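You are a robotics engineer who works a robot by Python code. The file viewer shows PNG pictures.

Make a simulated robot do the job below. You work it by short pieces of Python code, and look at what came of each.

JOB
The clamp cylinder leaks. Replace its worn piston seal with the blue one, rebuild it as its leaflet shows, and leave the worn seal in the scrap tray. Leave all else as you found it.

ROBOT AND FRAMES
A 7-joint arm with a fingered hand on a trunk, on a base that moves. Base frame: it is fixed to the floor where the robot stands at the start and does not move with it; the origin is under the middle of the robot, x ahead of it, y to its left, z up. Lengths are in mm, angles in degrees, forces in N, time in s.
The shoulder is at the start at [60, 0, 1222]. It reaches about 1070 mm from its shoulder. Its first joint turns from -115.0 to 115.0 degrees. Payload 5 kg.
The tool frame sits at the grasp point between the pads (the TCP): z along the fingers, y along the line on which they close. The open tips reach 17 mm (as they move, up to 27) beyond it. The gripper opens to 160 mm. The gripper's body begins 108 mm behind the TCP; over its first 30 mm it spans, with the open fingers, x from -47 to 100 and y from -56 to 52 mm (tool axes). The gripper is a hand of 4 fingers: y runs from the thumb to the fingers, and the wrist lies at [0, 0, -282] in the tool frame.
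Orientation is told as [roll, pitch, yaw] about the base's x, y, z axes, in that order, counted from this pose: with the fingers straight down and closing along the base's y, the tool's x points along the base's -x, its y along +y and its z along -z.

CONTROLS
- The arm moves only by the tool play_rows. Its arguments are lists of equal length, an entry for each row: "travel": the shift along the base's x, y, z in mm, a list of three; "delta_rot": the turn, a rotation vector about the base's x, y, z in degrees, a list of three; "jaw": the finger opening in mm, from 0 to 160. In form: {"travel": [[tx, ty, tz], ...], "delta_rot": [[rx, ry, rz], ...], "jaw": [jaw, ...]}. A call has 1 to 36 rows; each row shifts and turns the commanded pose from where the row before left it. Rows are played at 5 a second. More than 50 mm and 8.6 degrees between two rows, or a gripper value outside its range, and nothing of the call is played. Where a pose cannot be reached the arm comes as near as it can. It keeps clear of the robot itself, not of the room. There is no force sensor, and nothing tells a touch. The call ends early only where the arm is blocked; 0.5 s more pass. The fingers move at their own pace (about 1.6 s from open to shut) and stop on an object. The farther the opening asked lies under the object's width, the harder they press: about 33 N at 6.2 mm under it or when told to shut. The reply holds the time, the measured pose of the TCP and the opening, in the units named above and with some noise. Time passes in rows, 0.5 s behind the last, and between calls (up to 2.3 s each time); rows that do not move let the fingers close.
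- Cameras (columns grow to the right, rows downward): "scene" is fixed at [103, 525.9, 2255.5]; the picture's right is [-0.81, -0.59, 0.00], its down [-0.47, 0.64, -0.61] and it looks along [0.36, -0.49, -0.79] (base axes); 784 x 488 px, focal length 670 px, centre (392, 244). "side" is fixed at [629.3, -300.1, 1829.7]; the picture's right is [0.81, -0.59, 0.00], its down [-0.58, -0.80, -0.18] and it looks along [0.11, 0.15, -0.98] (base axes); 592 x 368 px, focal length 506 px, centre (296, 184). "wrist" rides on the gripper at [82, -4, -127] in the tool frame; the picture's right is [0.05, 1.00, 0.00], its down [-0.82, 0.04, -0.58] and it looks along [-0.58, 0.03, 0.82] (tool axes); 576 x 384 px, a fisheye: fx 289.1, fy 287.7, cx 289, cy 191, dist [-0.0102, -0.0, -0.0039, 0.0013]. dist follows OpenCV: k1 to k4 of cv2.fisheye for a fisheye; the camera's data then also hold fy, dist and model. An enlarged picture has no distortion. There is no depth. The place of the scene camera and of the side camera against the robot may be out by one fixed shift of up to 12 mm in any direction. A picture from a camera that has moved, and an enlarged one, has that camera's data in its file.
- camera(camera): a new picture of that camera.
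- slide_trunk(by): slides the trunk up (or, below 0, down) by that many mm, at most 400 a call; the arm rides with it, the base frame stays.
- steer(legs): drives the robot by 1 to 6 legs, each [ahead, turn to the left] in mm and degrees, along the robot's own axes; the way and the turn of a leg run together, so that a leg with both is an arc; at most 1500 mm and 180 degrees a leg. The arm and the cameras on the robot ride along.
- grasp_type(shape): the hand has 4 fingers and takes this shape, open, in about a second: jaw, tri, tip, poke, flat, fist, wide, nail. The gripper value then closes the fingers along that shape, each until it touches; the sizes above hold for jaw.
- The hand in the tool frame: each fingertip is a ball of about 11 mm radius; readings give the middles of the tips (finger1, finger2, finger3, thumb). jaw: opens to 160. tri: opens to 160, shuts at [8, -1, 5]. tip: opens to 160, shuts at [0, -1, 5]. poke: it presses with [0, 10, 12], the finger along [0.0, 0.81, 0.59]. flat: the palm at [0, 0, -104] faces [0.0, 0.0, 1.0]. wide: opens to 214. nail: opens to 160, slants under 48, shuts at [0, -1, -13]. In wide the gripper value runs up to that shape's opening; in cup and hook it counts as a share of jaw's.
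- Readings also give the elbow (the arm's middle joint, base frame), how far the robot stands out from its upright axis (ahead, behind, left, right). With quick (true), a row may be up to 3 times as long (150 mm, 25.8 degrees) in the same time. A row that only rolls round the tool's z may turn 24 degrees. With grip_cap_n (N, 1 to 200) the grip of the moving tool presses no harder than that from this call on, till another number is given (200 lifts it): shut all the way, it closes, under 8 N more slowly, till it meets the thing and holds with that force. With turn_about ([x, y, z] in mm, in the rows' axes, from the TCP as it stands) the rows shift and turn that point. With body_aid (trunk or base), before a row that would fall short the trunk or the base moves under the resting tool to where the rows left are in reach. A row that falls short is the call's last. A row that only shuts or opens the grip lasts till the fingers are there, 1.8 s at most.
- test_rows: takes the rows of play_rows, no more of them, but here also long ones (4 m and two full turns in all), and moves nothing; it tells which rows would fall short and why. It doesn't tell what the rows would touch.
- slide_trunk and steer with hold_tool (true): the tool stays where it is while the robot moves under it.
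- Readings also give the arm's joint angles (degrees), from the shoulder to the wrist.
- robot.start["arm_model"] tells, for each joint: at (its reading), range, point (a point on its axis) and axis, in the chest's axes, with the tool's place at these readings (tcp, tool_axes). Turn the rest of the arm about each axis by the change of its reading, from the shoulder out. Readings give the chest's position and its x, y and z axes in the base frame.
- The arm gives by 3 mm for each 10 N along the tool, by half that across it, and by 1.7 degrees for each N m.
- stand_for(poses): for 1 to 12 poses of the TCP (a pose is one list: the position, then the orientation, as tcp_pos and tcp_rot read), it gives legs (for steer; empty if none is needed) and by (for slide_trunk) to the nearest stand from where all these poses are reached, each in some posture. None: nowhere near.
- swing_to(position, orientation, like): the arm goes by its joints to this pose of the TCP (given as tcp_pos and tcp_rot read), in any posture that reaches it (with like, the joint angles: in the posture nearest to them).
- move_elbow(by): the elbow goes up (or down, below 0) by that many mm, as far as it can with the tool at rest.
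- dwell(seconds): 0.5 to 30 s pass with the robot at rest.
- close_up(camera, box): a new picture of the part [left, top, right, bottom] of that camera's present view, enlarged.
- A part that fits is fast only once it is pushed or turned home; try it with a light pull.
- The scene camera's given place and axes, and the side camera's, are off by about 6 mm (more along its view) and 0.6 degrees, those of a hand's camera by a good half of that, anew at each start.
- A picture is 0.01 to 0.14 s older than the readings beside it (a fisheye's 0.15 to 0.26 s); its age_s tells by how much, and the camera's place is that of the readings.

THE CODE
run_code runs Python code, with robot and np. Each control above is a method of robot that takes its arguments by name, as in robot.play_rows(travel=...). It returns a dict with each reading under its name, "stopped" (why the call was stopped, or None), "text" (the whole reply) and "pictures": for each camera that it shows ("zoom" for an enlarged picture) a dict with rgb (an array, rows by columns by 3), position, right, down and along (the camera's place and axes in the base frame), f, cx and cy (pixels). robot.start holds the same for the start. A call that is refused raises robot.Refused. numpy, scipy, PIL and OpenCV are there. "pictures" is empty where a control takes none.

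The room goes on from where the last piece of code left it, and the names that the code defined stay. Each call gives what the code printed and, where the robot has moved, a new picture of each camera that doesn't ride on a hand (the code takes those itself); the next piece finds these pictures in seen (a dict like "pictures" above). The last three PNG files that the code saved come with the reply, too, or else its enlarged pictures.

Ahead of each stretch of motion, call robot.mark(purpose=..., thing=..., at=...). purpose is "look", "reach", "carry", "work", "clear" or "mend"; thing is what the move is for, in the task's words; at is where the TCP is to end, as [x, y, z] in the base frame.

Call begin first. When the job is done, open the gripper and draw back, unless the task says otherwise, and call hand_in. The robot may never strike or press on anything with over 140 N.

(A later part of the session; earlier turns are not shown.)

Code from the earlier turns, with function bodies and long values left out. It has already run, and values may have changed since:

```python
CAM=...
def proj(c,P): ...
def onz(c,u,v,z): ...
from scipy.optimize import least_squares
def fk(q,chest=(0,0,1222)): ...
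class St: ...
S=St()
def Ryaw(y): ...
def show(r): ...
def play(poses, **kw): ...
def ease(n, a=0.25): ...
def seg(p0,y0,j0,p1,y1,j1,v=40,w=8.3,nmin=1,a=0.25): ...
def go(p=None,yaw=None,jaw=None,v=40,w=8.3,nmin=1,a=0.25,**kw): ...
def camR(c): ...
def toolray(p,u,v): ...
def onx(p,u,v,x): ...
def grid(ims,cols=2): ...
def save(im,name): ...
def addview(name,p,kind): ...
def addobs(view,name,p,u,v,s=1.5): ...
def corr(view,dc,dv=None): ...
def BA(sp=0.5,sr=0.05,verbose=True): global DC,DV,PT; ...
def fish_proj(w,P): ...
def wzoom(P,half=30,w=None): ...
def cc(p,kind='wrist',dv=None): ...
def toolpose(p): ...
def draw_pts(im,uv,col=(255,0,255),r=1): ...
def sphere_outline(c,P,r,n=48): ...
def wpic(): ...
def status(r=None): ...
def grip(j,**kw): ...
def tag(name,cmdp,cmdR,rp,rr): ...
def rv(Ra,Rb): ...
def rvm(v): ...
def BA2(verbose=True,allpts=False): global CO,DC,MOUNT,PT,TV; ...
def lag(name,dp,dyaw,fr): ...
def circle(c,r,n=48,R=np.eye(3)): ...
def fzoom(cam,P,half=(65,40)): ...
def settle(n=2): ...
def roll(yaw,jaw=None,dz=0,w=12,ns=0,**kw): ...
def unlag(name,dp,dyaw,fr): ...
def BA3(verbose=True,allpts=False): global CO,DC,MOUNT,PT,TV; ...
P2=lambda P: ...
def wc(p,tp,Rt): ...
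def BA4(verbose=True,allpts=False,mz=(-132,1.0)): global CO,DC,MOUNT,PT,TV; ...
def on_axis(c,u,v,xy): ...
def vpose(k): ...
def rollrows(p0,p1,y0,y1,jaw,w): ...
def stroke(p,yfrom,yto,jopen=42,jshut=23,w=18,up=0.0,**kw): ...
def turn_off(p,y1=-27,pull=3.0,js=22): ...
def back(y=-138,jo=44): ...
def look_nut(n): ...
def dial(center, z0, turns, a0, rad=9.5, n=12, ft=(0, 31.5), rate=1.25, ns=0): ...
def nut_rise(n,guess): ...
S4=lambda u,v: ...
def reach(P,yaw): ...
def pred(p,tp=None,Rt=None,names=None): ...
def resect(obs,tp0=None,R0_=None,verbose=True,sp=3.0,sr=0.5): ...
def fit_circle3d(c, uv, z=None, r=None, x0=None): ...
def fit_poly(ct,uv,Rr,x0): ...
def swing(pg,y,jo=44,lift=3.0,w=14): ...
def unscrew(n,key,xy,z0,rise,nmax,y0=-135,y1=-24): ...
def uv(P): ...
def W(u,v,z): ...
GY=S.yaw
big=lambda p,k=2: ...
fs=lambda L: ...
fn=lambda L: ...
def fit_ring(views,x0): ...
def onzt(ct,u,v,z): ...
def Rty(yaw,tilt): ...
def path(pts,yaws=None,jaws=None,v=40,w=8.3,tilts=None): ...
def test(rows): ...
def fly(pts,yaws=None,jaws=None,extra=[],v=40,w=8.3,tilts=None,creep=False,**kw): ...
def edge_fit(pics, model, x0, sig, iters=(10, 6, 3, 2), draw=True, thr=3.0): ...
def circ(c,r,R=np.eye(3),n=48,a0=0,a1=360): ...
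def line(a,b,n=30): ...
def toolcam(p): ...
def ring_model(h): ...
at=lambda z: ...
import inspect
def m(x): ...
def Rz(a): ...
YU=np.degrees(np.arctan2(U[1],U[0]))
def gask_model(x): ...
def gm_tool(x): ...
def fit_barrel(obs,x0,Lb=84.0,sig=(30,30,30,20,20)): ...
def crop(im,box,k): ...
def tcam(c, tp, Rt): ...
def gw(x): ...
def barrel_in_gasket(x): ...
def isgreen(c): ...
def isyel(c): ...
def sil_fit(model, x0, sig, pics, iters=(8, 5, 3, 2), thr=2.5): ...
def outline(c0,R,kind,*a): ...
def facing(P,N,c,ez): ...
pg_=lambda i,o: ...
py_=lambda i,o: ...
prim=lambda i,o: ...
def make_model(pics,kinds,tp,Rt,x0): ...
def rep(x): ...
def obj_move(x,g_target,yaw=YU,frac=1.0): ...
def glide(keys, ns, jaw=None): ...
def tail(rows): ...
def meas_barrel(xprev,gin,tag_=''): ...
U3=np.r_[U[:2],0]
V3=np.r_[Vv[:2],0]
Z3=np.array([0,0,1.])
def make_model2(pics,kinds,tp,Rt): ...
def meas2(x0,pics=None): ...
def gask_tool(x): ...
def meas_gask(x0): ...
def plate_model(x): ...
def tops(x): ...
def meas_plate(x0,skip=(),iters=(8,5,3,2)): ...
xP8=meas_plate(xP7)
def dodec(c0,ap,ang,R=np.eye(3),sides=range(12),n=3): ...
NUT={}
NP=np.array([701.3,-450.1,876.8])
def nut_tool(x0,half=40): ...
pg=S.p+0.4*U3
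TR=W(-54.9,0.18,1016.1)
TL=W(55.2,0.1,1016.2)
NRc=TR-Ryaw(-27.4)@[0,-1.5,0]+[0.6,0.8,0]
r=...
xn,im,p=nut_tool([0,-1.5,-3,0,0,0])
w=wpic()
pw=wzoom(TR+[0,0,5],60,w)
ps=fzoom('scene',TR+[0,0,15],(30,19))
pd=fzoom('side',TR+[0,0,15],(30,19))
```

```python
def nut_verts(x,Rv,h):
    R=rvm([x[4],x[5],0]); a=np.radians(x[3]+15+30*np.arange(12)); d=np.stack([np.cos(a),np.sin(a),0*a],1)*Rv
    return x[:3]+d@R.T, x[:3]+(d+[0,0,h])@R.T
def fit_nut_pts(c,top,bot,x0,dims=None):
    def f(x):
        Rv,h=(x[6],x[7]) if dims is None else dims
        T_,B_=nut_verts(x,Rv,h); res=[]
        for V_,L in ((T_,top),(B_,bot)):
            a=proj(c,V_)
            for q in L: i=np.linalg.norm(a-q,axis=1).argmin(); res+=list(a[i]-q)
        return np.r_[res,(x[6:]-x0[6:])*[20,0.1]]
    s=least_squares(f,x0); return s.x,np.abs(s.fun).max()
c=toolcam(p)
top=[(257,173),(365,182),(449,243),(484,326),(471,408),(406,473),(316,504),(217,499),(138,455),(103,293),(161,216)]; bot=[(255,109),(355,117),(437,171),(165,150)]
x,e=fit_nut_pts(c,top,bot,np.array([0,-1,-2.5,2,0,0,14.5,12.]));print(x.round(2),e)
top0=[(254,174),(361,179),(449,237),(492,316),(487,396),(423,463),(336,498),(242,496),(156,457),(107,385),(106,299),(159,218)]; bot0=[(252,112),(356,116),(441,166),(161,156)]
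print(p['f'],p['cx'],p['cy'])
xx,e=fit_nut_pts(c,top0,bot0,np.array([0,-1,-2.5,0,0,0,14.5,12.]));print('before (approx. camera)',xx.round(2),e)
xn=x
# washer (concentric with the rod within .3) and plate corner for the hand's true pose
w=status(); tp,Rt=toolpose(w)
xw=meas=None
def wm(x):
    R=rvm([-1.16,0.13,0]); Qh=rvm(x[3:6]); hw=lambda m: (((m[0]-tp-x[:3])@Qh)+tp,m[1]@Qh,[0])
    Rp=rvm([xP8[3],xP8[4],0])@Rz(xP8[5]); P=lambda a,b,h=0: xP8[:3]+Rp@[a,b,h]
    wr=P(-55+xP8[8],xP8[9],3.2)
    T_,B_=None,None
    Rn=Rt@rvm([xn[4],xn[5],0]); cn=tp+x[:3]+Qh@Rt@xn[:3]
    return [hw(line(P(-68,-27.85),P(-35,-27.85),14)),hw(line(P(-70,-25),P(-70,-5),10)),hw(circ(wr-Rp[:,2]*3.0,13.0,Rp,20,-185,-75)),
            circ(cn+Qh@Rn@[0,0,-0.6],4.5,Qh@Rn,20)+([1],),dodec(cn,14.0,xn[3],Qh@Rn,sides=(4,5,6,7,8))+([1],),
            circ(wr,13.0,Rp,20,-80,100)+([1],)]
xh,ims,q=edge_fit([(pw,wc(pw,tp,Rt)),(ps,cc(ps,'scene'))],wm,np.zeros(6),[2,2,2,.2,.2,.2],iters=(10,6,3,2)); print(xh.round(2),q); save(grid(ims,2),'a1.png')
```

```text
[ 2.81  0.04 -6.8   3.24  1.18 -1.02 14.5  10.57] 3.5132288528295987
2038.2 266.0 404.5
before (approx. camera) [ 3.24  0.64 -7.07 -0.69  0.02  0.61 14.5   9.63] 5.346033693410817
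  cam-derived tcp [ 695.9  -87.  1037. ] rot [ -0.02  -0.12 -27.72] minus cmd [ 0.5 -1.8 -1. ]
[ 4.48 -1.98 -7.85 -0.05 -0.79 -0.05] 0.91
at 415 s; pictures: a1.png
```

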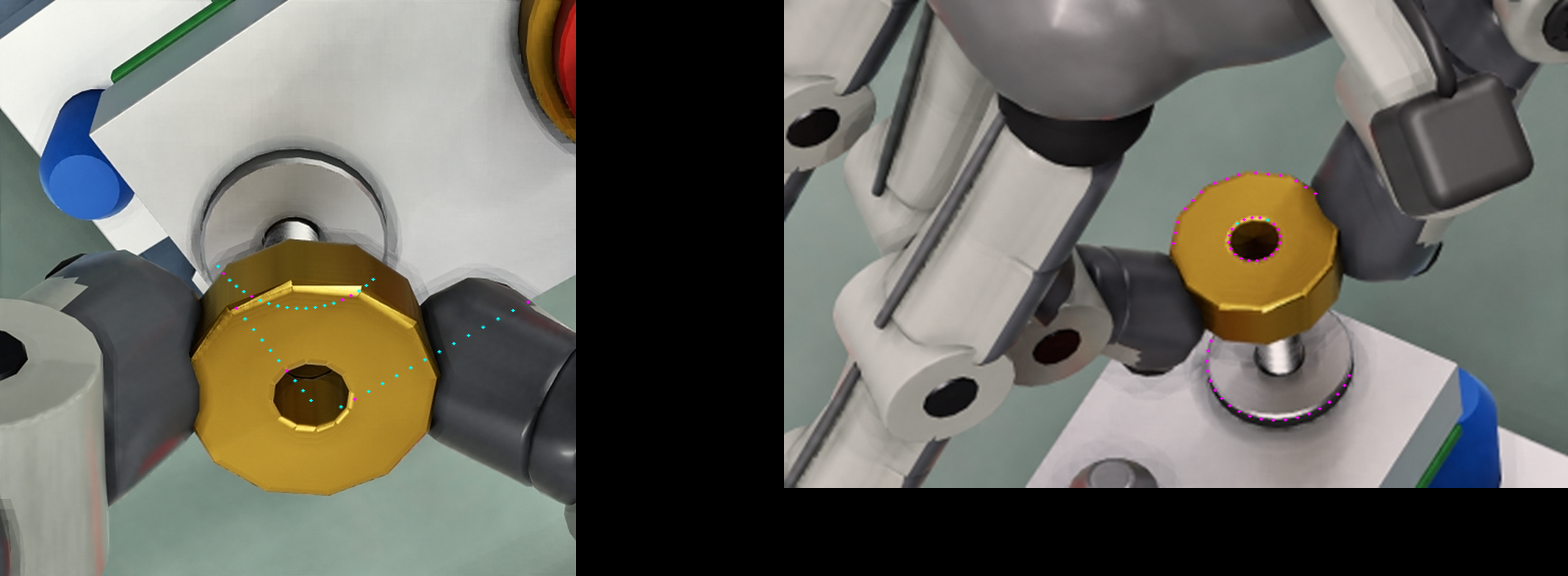

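```python
xn,e=fit_nut_pts(c,top,bot,np.array([0,-1,-2.5,2,0,0,15.0,11.]));print(xn.round(2),e)
def wm(x):
    Qh=rvm(x[3:6]); hw=lambda m: (((m[0]-tp-x[:3])@Qh)+tp,m[1]@Qh,[0])
    Rp=rvm([xP8[3],xP8[4],0])@Rz(xP8[5]); P=lambda a,b,h=0: xP8[:3]+Rp@[a,b,h]
    wr=P(-55+xP8[8],xP8[9],3.2)
    Rn=Rt@rvm([xn[4],xn[5],0]); cn=tp+x[:3]+Qh@Rt@xn[:3]
    return [hw(line(P(-68,27.85),P(-35,27.85),14)),hw(line(P(-70,25),P(-70,5),10)),hw(circ(wr-Rp[:,2]*3.0,13.0,Rp,20,0,110)),
            circ(cn+Qh@Rn@[0,0,-0.5],4.5,Qh@Rn,20)+([1],),dodec(cn,14.45,xn[3],Qh@Rn,sides=(5,6,7,8))+([1],)]
xh,ims,q=edge_fit([(pw,wc(pw,tp,Rt)),(ps,cc(ps,'scene'))],wm,np.zeros(6),[2,2,2,.2,.2,.2],iters=(12,8,5,3,2)); print(xh.round(2),q); save(grid(ims,2),'a1.png')
tph=tp+xh[:3]; Rth=rvm(xh[3:])@Rt; Rn=Rth@rvm([xn[4],xn[5],0]); cn=tph+Rth@xn[:3]
print('true-cmd',(tph-S.p).round(2),'nut top',uv(cn).round(2),'nut bottom',uv(cn+Rn@[0,0,17]).round(2),'rod',uv(TR))
print('rod top in tool',(Rth.T@(TR-tph)).round(2))
```

```text
[-0.01  0.25 -2.49  3.24  1.18 -1.02 15.   10.93] 3.5131063483135847
[-0.36  1.43  0.26  0.05 -0.46  0.55] 0.99
true-cmd [ 0.14 -0.4  -0.77] nut top [ -53.2     1.98 1039.73] nut bottom [ -53.69    2.19 1022.73] rod [ -54.9     0.18 1016.1 ]
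rod top in tool [ 0.67 -2.28 21.12]
at 415 s; pictures: a1.png
```

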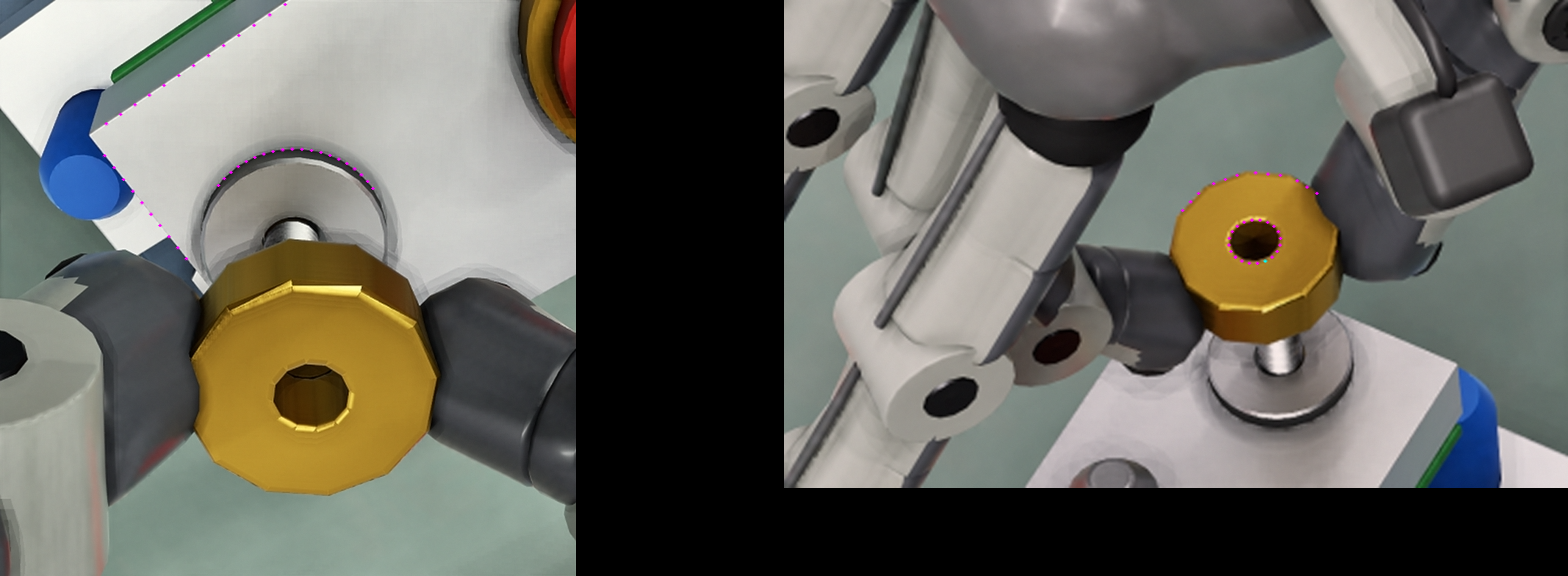

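```python
pA=S.p-1.35*U3-1.9*V3-5.3*Z3
r=play(tail(glide([(pA,S.R)],[1.5]))); show(r)
def hand_fix(xn,side='R',show_=True):
    w=wpic(); tp,Rt=toolpose(w); T0=TR if side=='R' else TL
    pw=wzoom(T0+[0,0,5],60,w); ps=fzoom('scene',T0+[0,0,10],(30,19))
    def wm(x):
        Qh=rvm(x[3:6]); hw=lambda m: (((m[0]-tp-x[:3])@Qh)+tp,m[1]@Qh,[0])
        Rp=rvm([xP8[3],xP8[4],0])@Rz(xP8[5]); P=lambda a,b,h=0: xP8[:3]+Rp@[a,b,h]
        Rn=Rt@rvm([xn[4],xn[5],0]); cn=tp+x[:3]+Qh@Rt@xn[:3]
        if side=='R': M=[hw(line(P(-68,27.85),P(-35,27.85),14)),hw(line(P(-70,25),P(-70,5),10)),hw(circ(P(-55+xP8[8],xP8[9],0.2),13.0,Rp,20,0,110))]
        else: M=[hw(line(P(40,27.85),P(80,27.85),14)),hw(circ(P(55+xP8[6],xP8[7],0.2),13.0,Rp,20,0,110))]
        return M+[circ(cn+Qh@Rn@[0,0,-0.5],4.5,Qh@Rn,20)+([1],),dodec(cn,14.45,xn[3],Qh@Rn,sides=(5,6,7,8))+([1],)]
    xh,ims,q=edge_fit([(pw,wc(pw,tp,Rt)),(ps,cc(ps,'scene'))],wm,np.zeros(6),[2,2,2,.2,.2,.2],iters=(12,8,5,3,2)); save(grid(ims,2),'a1.png')
    tph=tp+xh[:3]; Rth=rvm(xh[3:])@Rt; Rn=Rth@rvm([xn[4],xn[5],0]); cn=tph+Rth@xn[:3]
    print(q,'true-cmd',(tph-S.p).round(2),'nut top',uv(cn+Rn@[0,0,-0.6]).round(2),'nut bottom',uv(cn+Rn@[0,0,17]).round(2),'rod',uv(T0).round(2))
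    return cn,Rn
cn,Rn=hand_fix(xn)
```

```text
t 416.2 pos [691.8, -87.4, 1031.2] rot [0.0, 0.0, -27.7] gap 26.3 stopped None
  cmd [ 693.7  -86.8 1032.7] -27 tips [[30.2, 105.2, 1.3], [0.1, 21.1, 5.1], [-29.6, 105.5, 0.6], [0.2, -24.1, 2.4]] q [63.0, 29.7, 60.6, 121.5, -50.4, 56.8, -58.2] chest [199.9, 0.5, 1222.2]
0.91 true-cmd [-1.3  -0.8  -1.59] nut top [ -54.69   -1.49 1034.21] nut bottom [ -55.34   -0.79 1016.63] rod [ -54.9     0.18 1016.1 ]
at 416 s; pictures: scene, side, a1.png
```

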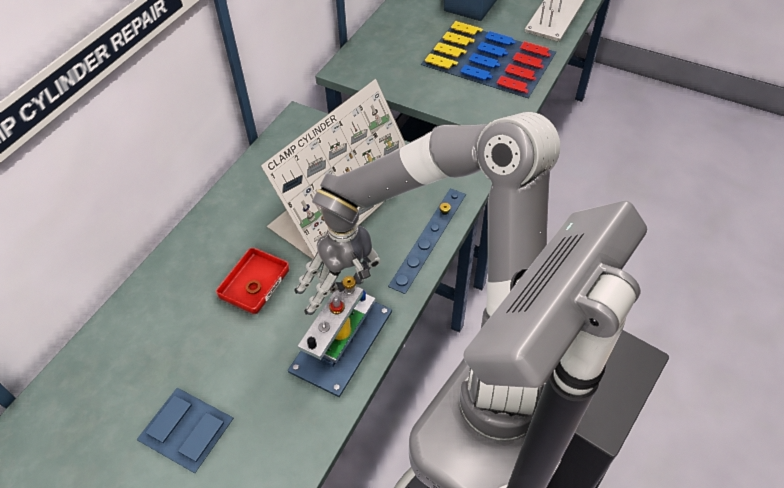

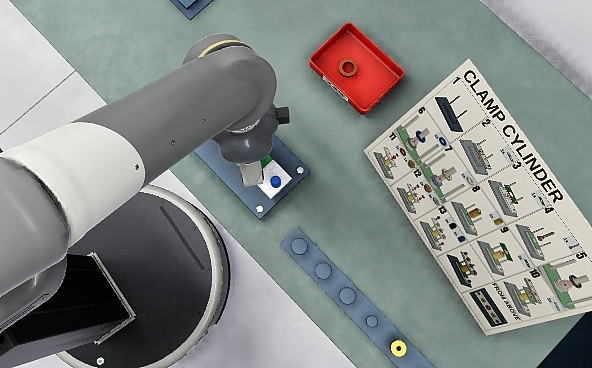

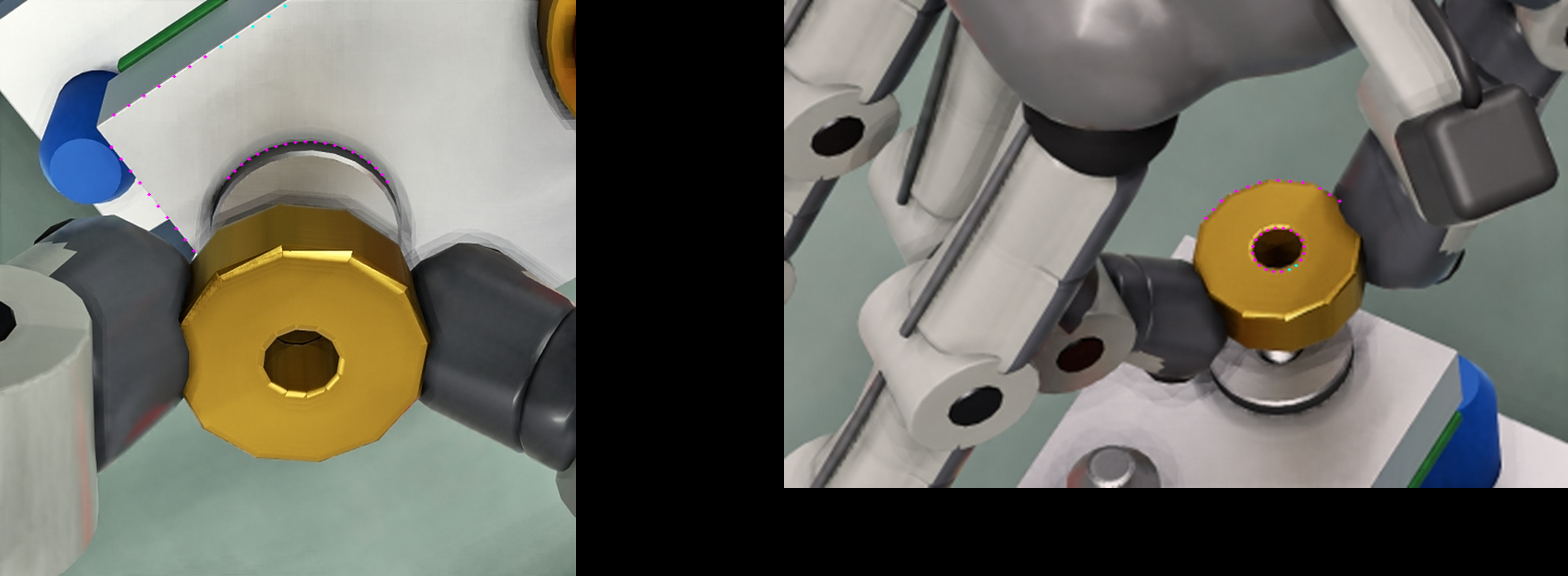

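```python
pA=S.p+0.2*U3+0.85*V3-0.3*Z3; pB=pA-10.3*Z3
r=play(tail(glide([(pA,S.R),(pB,S.R)],[1,3]))); show(r)
cn,Rn=hand_fix(xn)
d,pp=nut_rise('nutR',5); print('rise',d)
```

```text
t 418.0 pos [693.9, -87.2, 1022.0] rot [0.0, -0.1, -27.7] gap 26.9 stopped None
  cmd [ 694.5  -86.4 1022.1] -27 tips [[30.2, 105.2, 1.3], [0.8, 19.9, 4.6], [-29.6, 105.5, 0.6], [0.2, -24.1, 2.0]] q [61.6, 30.8, 59.1, 121.6, -51.4, 55.5, -56.8] chest [200.1, 0.5, 1222.0]
0.93 true-cmd [-0.32 -0.96 -0.08] nut top [ -54.9     0.3  1025.12] nut bottom [ -54.99    1.01 1007.53] rod [ -54.9     0.18 1016.1 ]
rise [0.2756901  0.26483255 5.47407825]
at 418 s; pictures: scene, side, a1.png
```

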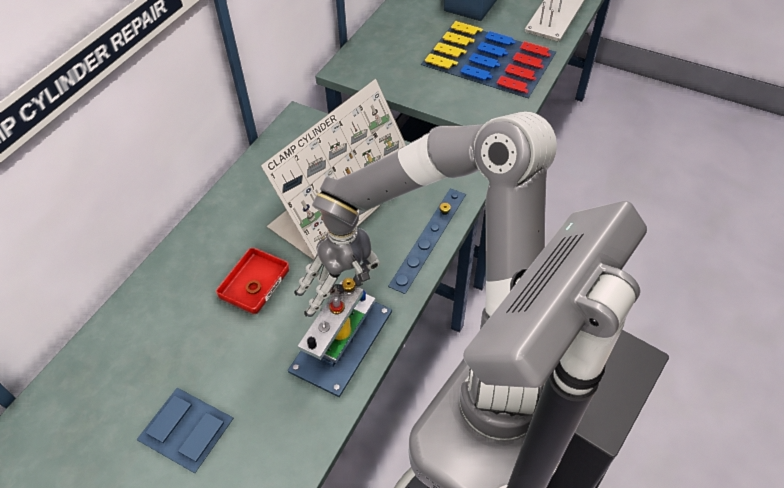

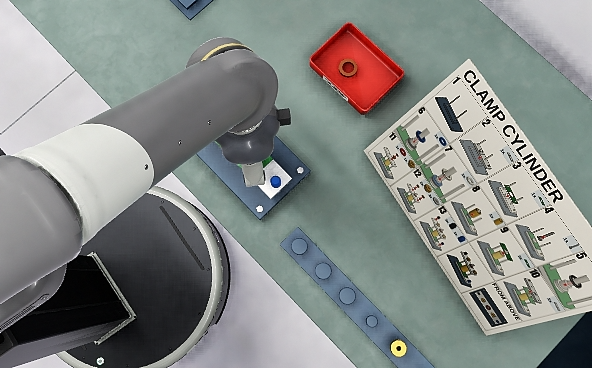

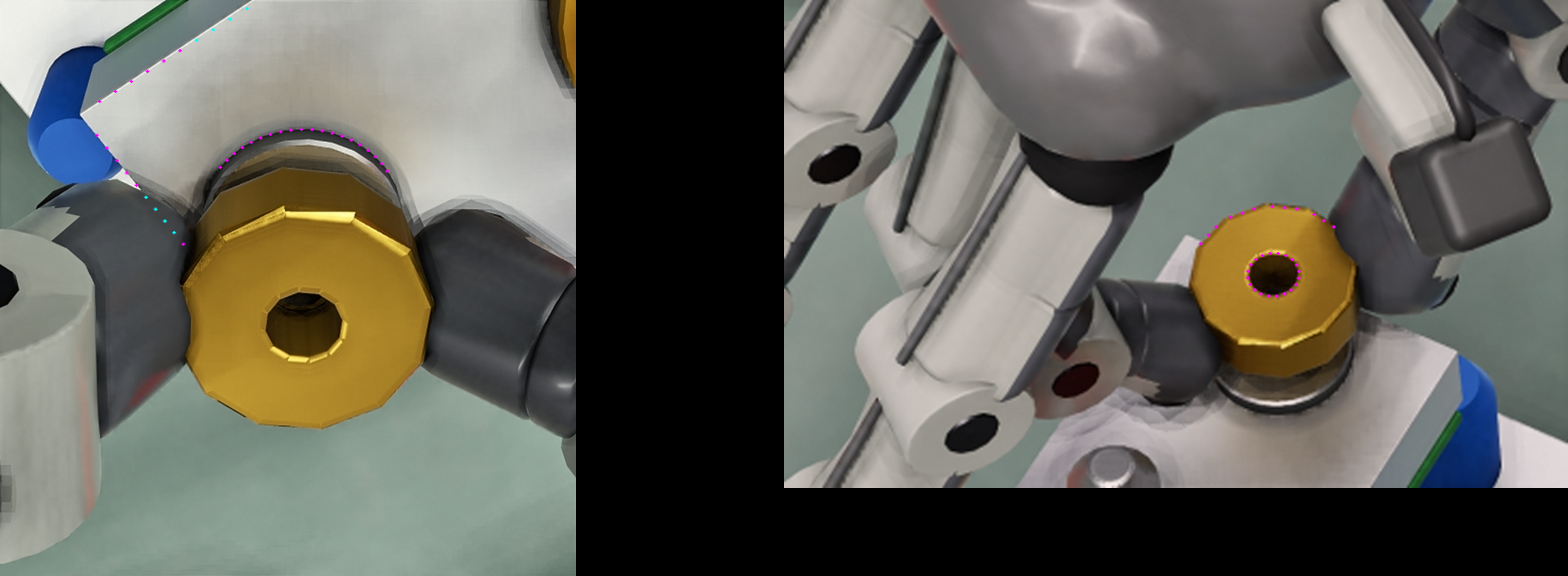

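```python
robot.mark(purpose='work',thing='right nut',at=[694.6,-87.2,1016.0])
S.yaw=-27.0
p0=S.p+[0,0,-1.3]; p1=np.array([694.7,-87.4,1020.2])
rows=[(p0,S.R,15)]+rollrows(p0,p1,-27,-138,15,8.4)
r=play(rows); S.yaw=-138; show(r)
TURN={'R':111,'L':0}
w=status(); pw=wzoom(TR+[0,0,5],50,w); ps=fzoom('scene',TR+[0,0,10],(30,19)); pd=fzoom('side',TR+[0,0,10],(30,19))
save(grid([pw,ps],2),'a1.png'); save(pd['rgb'],'a2.png')
```

```text
t 421.8 pos [692.7, -88.3, 1019.3] rot [0.1, 0.2, -138.7] gap 26.8 stopped None
  cmd [ 694.7  -87.4 1020.2] -138 tips [[30.2, 105.2, 1.3], [0.8, 19.9, 4.6], [-29.6, 105.5, 0.6], [0.5, -23.8, 2.7]] q [44.8, 22.3, 37.5, 121.7, -32.9, 48.7, 41.9] chest [200.0, 0.4, 1221.9]
  cam-derived tcp [ 695.1  -89.2 1020.4] rot [   0.15    0.09 -138.46] minus cmd [ 0.4 -1.8  0.2]
at 422 s; pictures: scene, side, a1.png, a2.png
```

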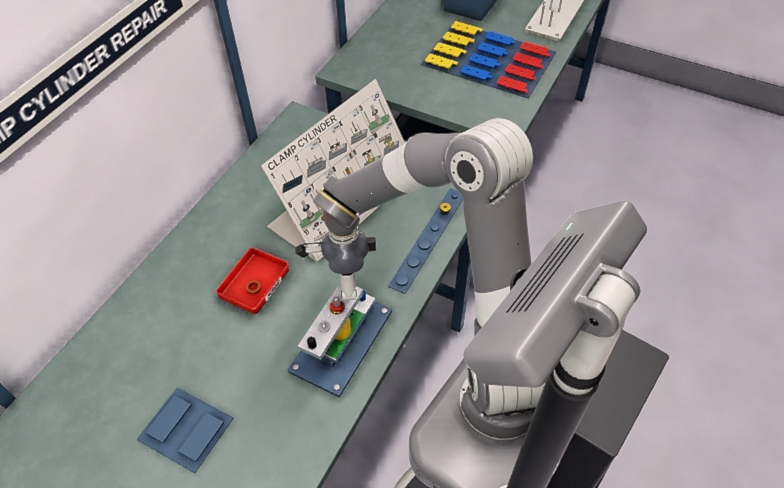

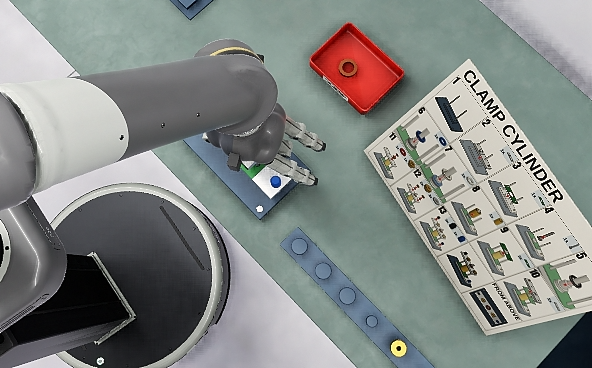

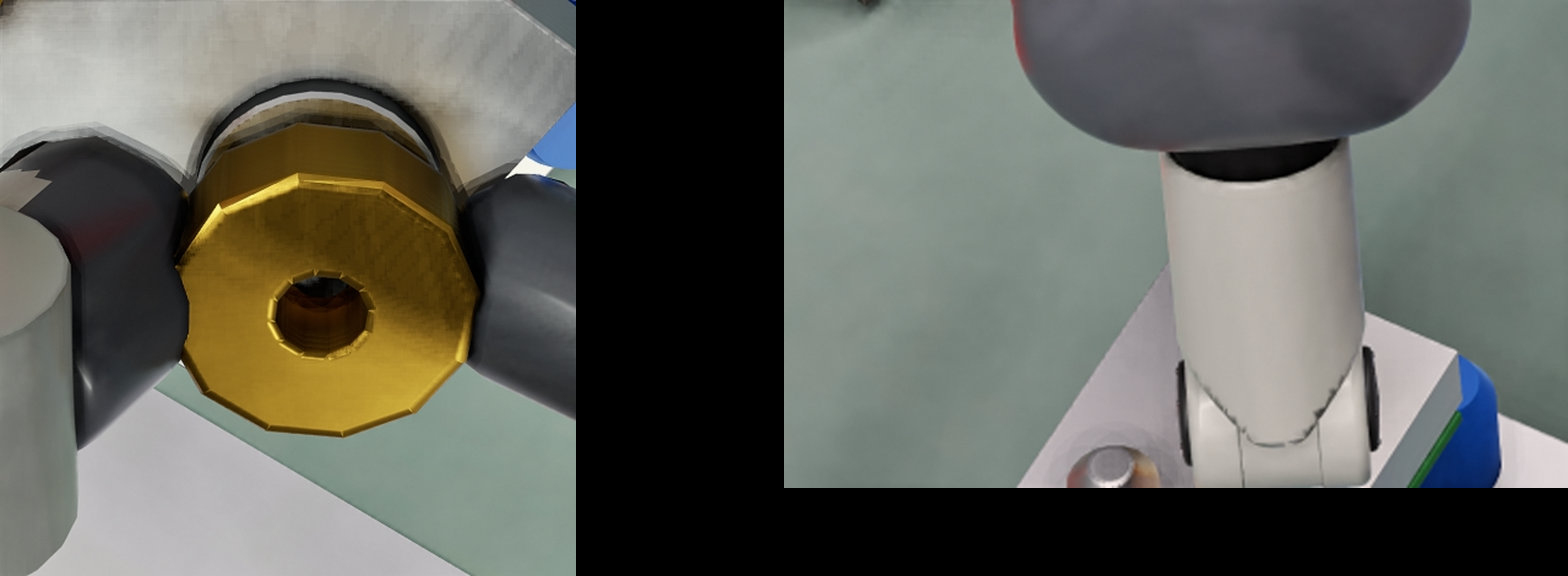

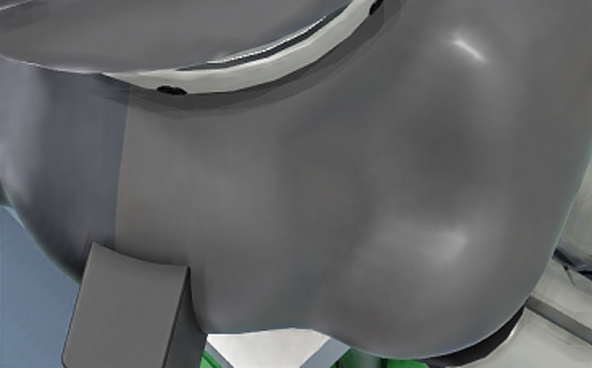

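```python
def nut_angle():
    w=wpic(); p=wzoom(S.p+[0,0,-3],42,w); c=toolcam(p); best=None
    for a0 in (-10,0,10):
        def nm(x): return [dodec(x[:3],14.45,x[3],sides=(4,5,6,7,8)),circ(x[:3]+[0,0,-0.4],4.6,n=16),dodec(x[:3]+[0,0,10.9],14.45,x[3],sides=(11,0,1))]
        x,ims,q=edge_fit([(p,c)],nm,np.array([0,0,-2.2,a0]),[2,2,1.5,15],iters=(14,8,5,3,2))
        if best is None or q>best[1]: best=(x,q,ims[0])
    return best
def back_and_measure(n,xy,z0,rise,y0):
    p=np.array([xy[0],xy[1],z0+rise]); r=swing(p,y0); d,pic=nut_rise(n,rise)
    return (None if d is None else d[2]),r,pic
def screw(n,key,xy,z0,rise,nmax,y0,y1,stop_at=0.7):
    for i in range(nmax):
        p=S.p.copy()
        r=play([(p,S.R,15)]+rollrows(p,p,y0,y1,15,12)); S.yaw=y1; TURN[key]+=y0-y1
        e1=(np.array(r['tcp_pos'])-S.p).round(1); ye=round(r['tcp_rot'][2]-y1,1); gp=r['finger_gap']
        if r['stopped'] or np.linalg.norm(e1)>4.5: print('odd',e1,ye); return rise,'odd'
        new,r,pic=back_and_measure(n,xy,z0,max(rise-0.39,0),y0)
        print(TURN[key],'rise',None if new is None else round(new,2),'err',e1,'yaw err',ye,'gap',gp,'t',r['time_s'])
        if new is None: return rise,'lost'
        step=rise-new; rise=new
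        if step<0.12 or step>0.8: return rise,'step'
        if rise<stop_at: return rise,'near'
    return rise,'more'
xyR=(694.6,-86.9)
rise,r,pic=back_and_measure('nutR',xyR,1016.3,4.6,-27); print(rise); x,q,im=nut_angle(); print(x.round(2),q)
save(grid([im,pic],2),'a1.png')
if rise is not None and 3.8<rise<5.3:
    rise,st=screw('nutR','R',xyR,1016.3,rise,2,-27,-138); print(st)
    x,q,im=nut_angle(); print(x.round(2),q); save(grid([im,nut_rise('nutR',rise)[1]],2),'a2.png')
```

```text
4.538070556641628
[-1.03  0.17 -1.85 -6.23] 0.85
222 rise 4.17 err [-0.2 -1.2 -1.9] yaw err -0.6 gap 26.0 t 433.2
333 rise 3.82 err [-0.9 -2.9 -1.5] yaw err -0.5 gap 26.5 t 440.3
more
[-0.55  0.59 -2.    2.72] 0.88
at 440 s; pictures: scene, side, a1.png, a2.png
```

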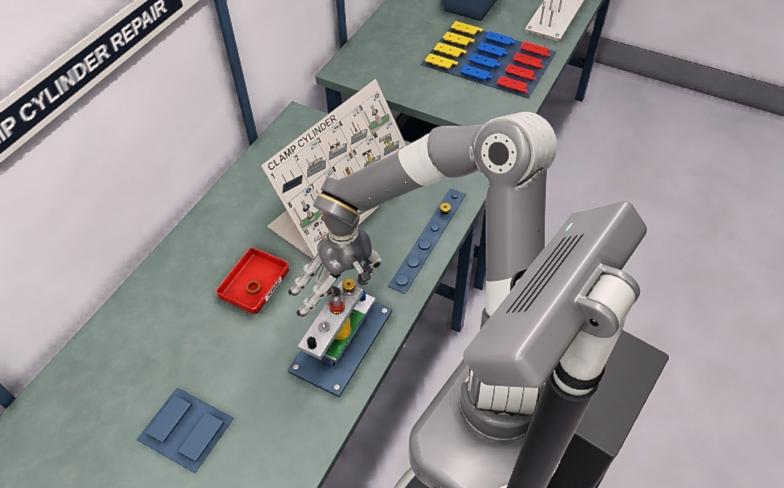

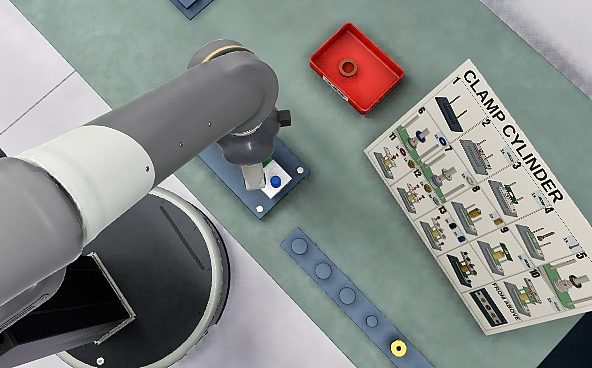

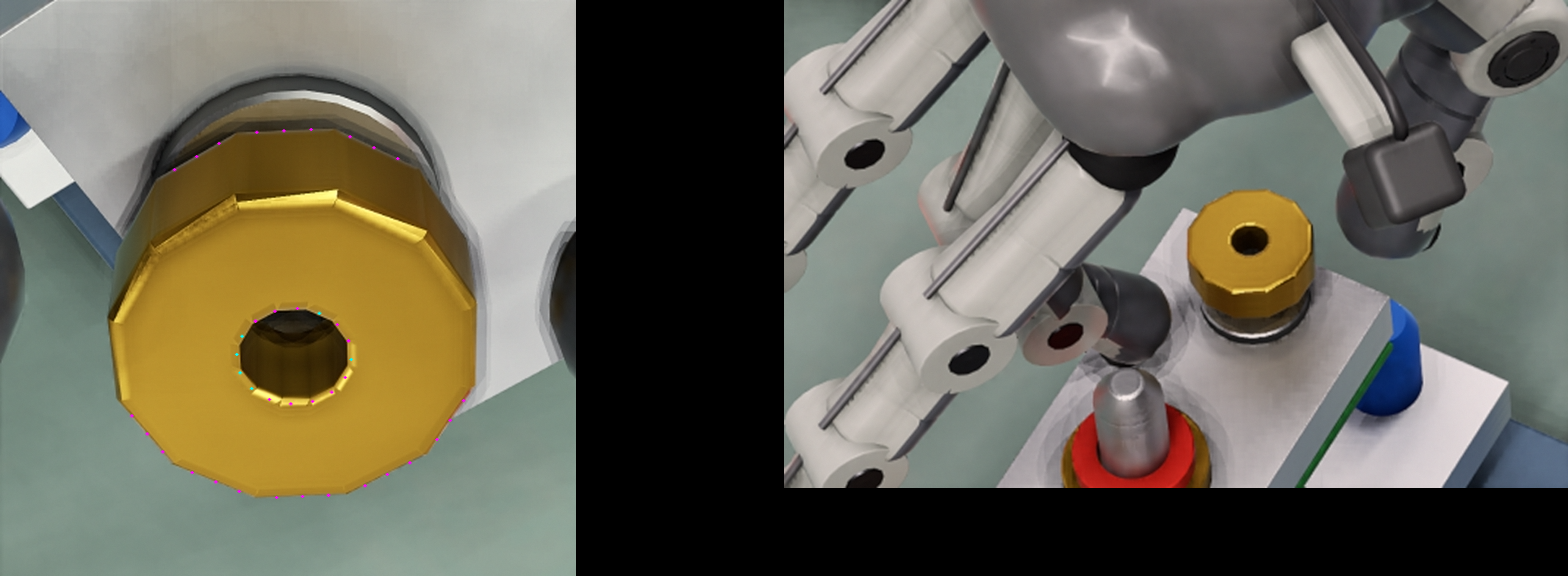

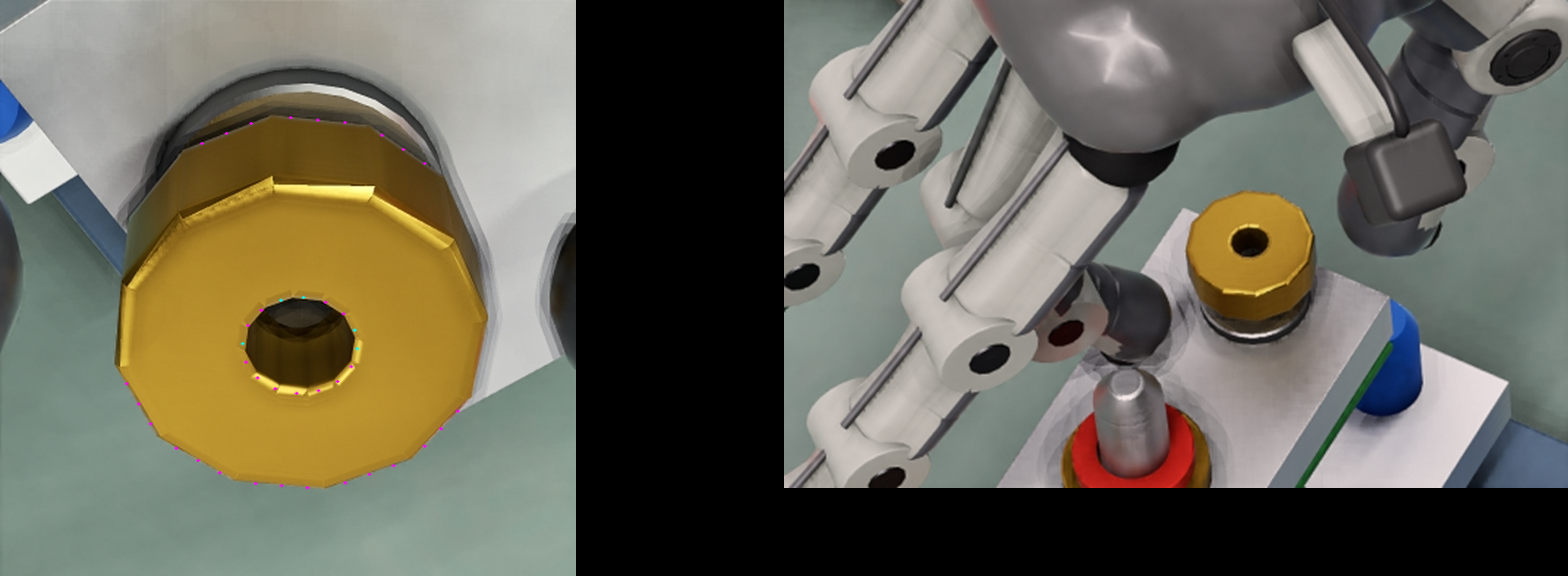

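```python
xyR=(695.0,-86.7)
rise,st=screw('nutR','R',xyR,1016.4,rise,9,-27,-138,stop_at=0.55); print(st)
x,q,im=nut_angle(); print(x.round(2),q); save(grid([im,nut_rise('nutR',rise)[1]],2),'a1.png')
```

```text
444 rise 3.41 err [-1.5 -2.  -1.2] yaw err -0.6 gap 21.7 t 448.5
555 rise 3.01 err [ 0.4 -1.  -1.8] yaw err -0.7 gap 24.3 t 455.4
666 rise 2.67 err [ 0.1 -0.5 -1.9] yaw err -0.6 gap 24.7 t 463.0
777 rise 2.23 err [-2.2 -0.7  0.1] yaw err -1.1 gap 24.3 t 470.8
888 rise 1.88 err [-0.2 -2.  -1.1] yaw err -0.5 gap 25.9 t 479.1
999 rise 1.48 err [-1.1 -0.2 -1. ] yaw err -0.4 gap 26.7 t 486.6
1110 rise 1.07 err [-1.6 -0.8 -1.2] yaw err -0.6 gap 25.0 t 493.8
odd [-4.  -2.6 -0.5] -0.7
odd
[ 1.84  0.22 -2.02 18.86] 0.97
at 497 s; pictures: scene, side, a1.png
```

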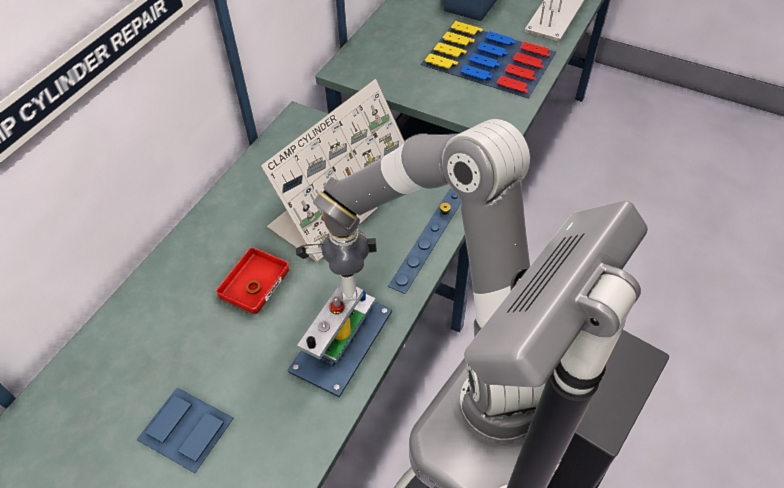

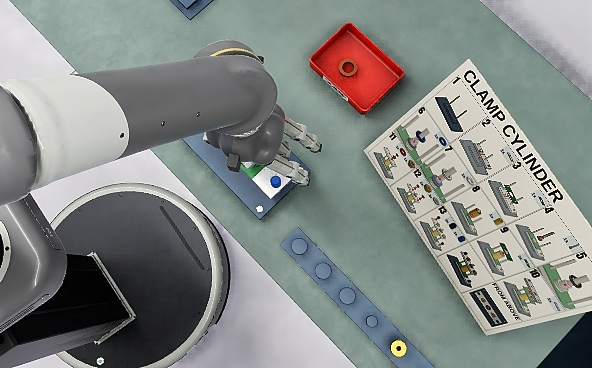

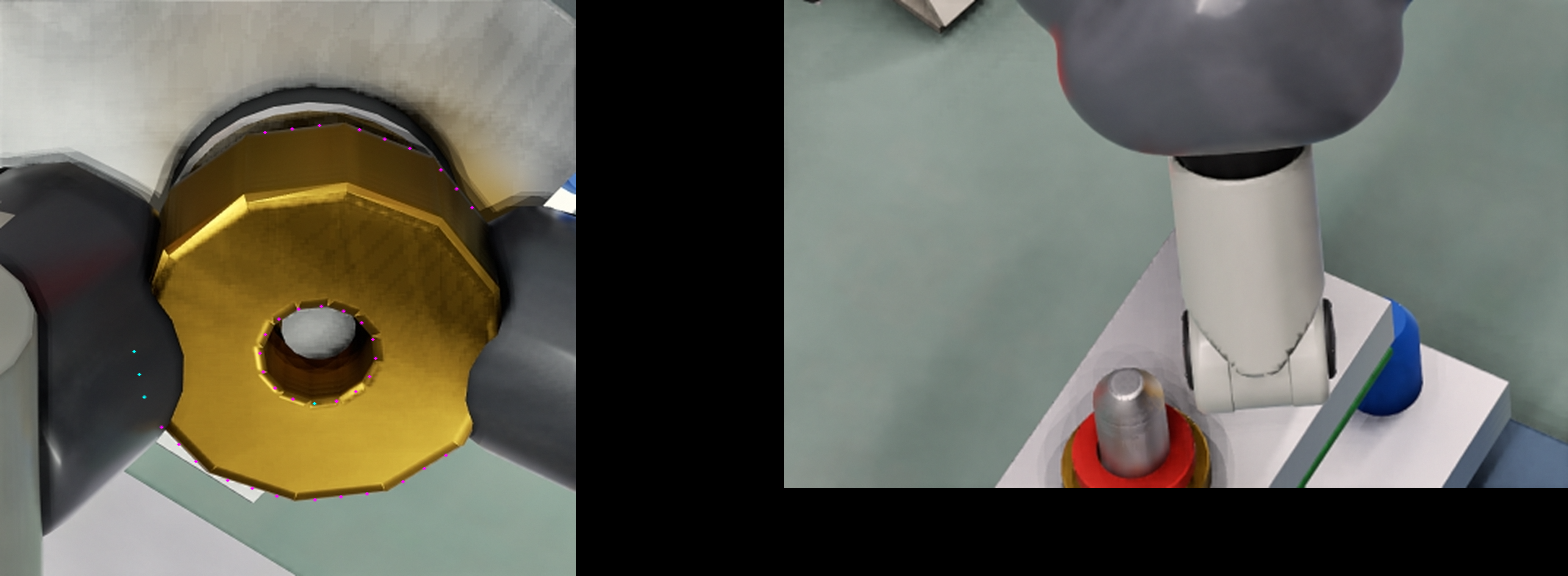

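```python
show(S.last)
rise,r,pic=back_and_measure('nutR',xyR,1016.4,0.68,-27); print(TURN,rise)
def plate_level():
    ps=fzoom('scene',W(25,0,995),(60,42)); pd=fzoom('side',W(25,0,998),(75,47))
    def model(x):
        R=rvm([x[3],x[4],0])@Rz(x[5]); P=lambda a,b,h=0: x[:3]+R@[a,b,h]
        return [line(P(70,-27.85),P(118,-27.85),14)+([0],),line(P(30,27.85),P(118,27.85),20)+([0],),line(P(120,-25),P(120,25),14)+([0],),line(P(-70,18),P(-70,26),4)+([0],),line(P(-68,27.85),P(-20,27.85),12)+([0],),
                line(P(60,27.85),P(118,27.85),14)+([1],),line(P(60,-27.85),P(118,-27.85),14)+([1],),line(P(120,-25),P(120,-10),5)+([1],),line(P(120,10),P(120,25),5)+([1],)]
    x,ims,q=edge_fit([(ps,cc(ps,'scene')),(pd,cc(pd,'side'))],model,np.r_[W(0.3,0,998.7),-0.5,0.1,YU+0.37],[.4,.4,.4,1,.3,.3],iters=(6,4,3,2))
    print('plate',uv(x[:3]).round(2),'tilt',x[3:5].round(2),'yaw',(x[5]-YU).round(2),q); return x,ims
x,ims=plate_level(); save(grid(ims,2),'a2.png')
if rise is not None and 0.55<rise<0.95:
    rise,st=screw('nutR','R',xyR,1016.4,rise,1,-27,-138,stop_at=0.55); print(st)
    x,ims=plate_level(); save(grid(ims,2),'a2.png')
x,q,im=nut_angle(); print(x.round(2),q); save(grid([im,nut_rise('nutR',rise)[1]],2),'a1.png')
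```

```text
t 497.4 pos [691.0, -89.3, 1017.0] rot [0.0, -0.2, -138.7] gap 23.7 stopped None
  cmd [ 695.   -86.7 1017.5] -138 tips [[29.9, 101.5, 2.4], [0.1, 18.8, 5.0], [-30.7, 95.0, 3.6], [-0.3, -20.7, 3.3]] q [42.6, 22.2, 35.1, 121.8, -32.0, 48.3, 41.5] chest [199.7, -1.1, 1221.2]
{'R': 1221, 'L': 0} 0.6287912920657845
plate [  0.75   0.06 998.64] tilt [-0.01  0.12] yaw -0.16 0.98
1332 rise 0.3 err [-1.7 -2.1 -1.2] yaw err -0.7 gap 22.9 t 507.7
near
plate [  1.09   0.07 998.7 ] tilt [0.3  0.11] yaw -0.09 0.98
[-0.4   0.42  0.77 19.15] 0.9
at 508 s; pictures: scene, side, a2.png, a1.png
```

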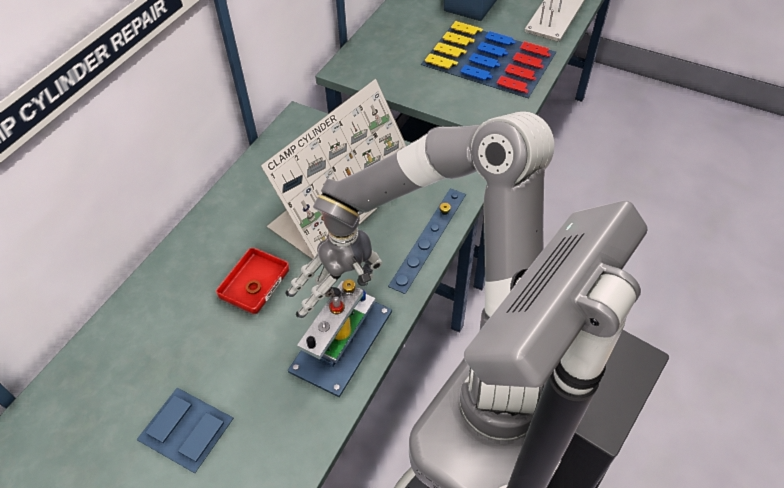

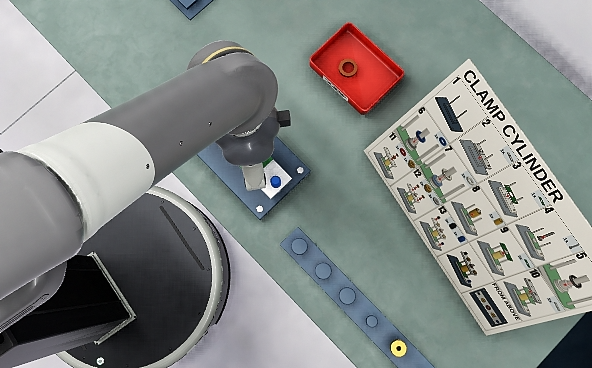

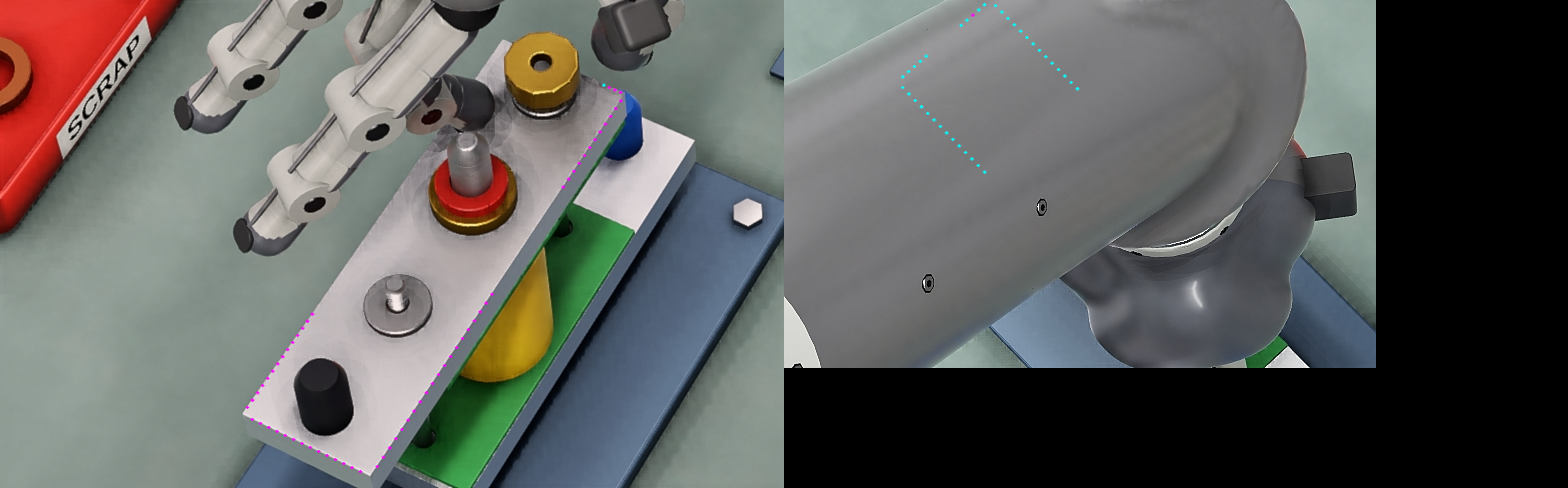

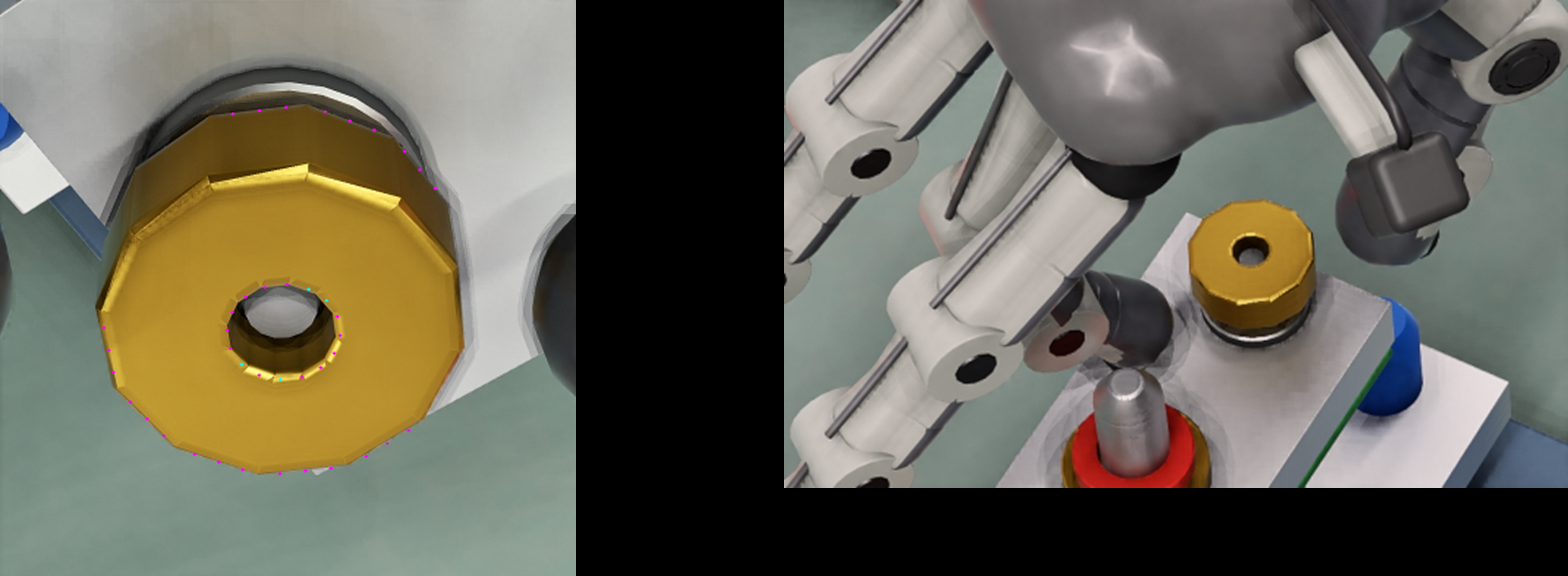

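```python
cS=CAM['side']
A=onz(cS,365,150,853); B=onz(cS,487,335,853); print(A,B)
n=np.cross(B-A,[0,0,1]); n/=np.linalg.norm(n)
for P0,y in ((NUT['parkR'][:3],-82),(NUT['parkL'][:3],-81.5),(NUT['parkL'][:3],-68.4),(NUT['parkL'][:3],-98.4)):
    print(y,[round(float((P0+Ryaw(y)@[s,136,0]-A)@n),1) for s in (-30,30)])
NP2=np.r_[NUT['parkL'][:2],876.8]+Ryaw(-68.4)@[0,0.6,0]+[0.6,0.6,0]
rows,y,t=path([S.p+[0,0,50],W(-200,-25,1030),NP2+[0,0,55],NP2],yaws=[-27,-45,-67.8,-67.8],jaws=[44]*4,v=[20,40,40,15]); print(test(rows),NP2)
```

```text
[ 885.6805694  -180.25155948  853.        ] [ 854.34809502 -595.60338518  853.        ]
-82 [26.1, 38.9]
-81.5 [12.1, 25.5]
-68.4 [16.0, 42.2]
-98.4 [17.9, 13.6]
every row is in reach
fingertips at the last pose, as now bent (base frame): [[813.0, -441.0, 891.0], [739.0, -503.0, 871.0], [836.0, -496.0, 892.0], [677.0, -527.0, 873.0]] [ 709.78904667 -513.54082987  876.8       ]
at 508 s; pictures: scene, side
```

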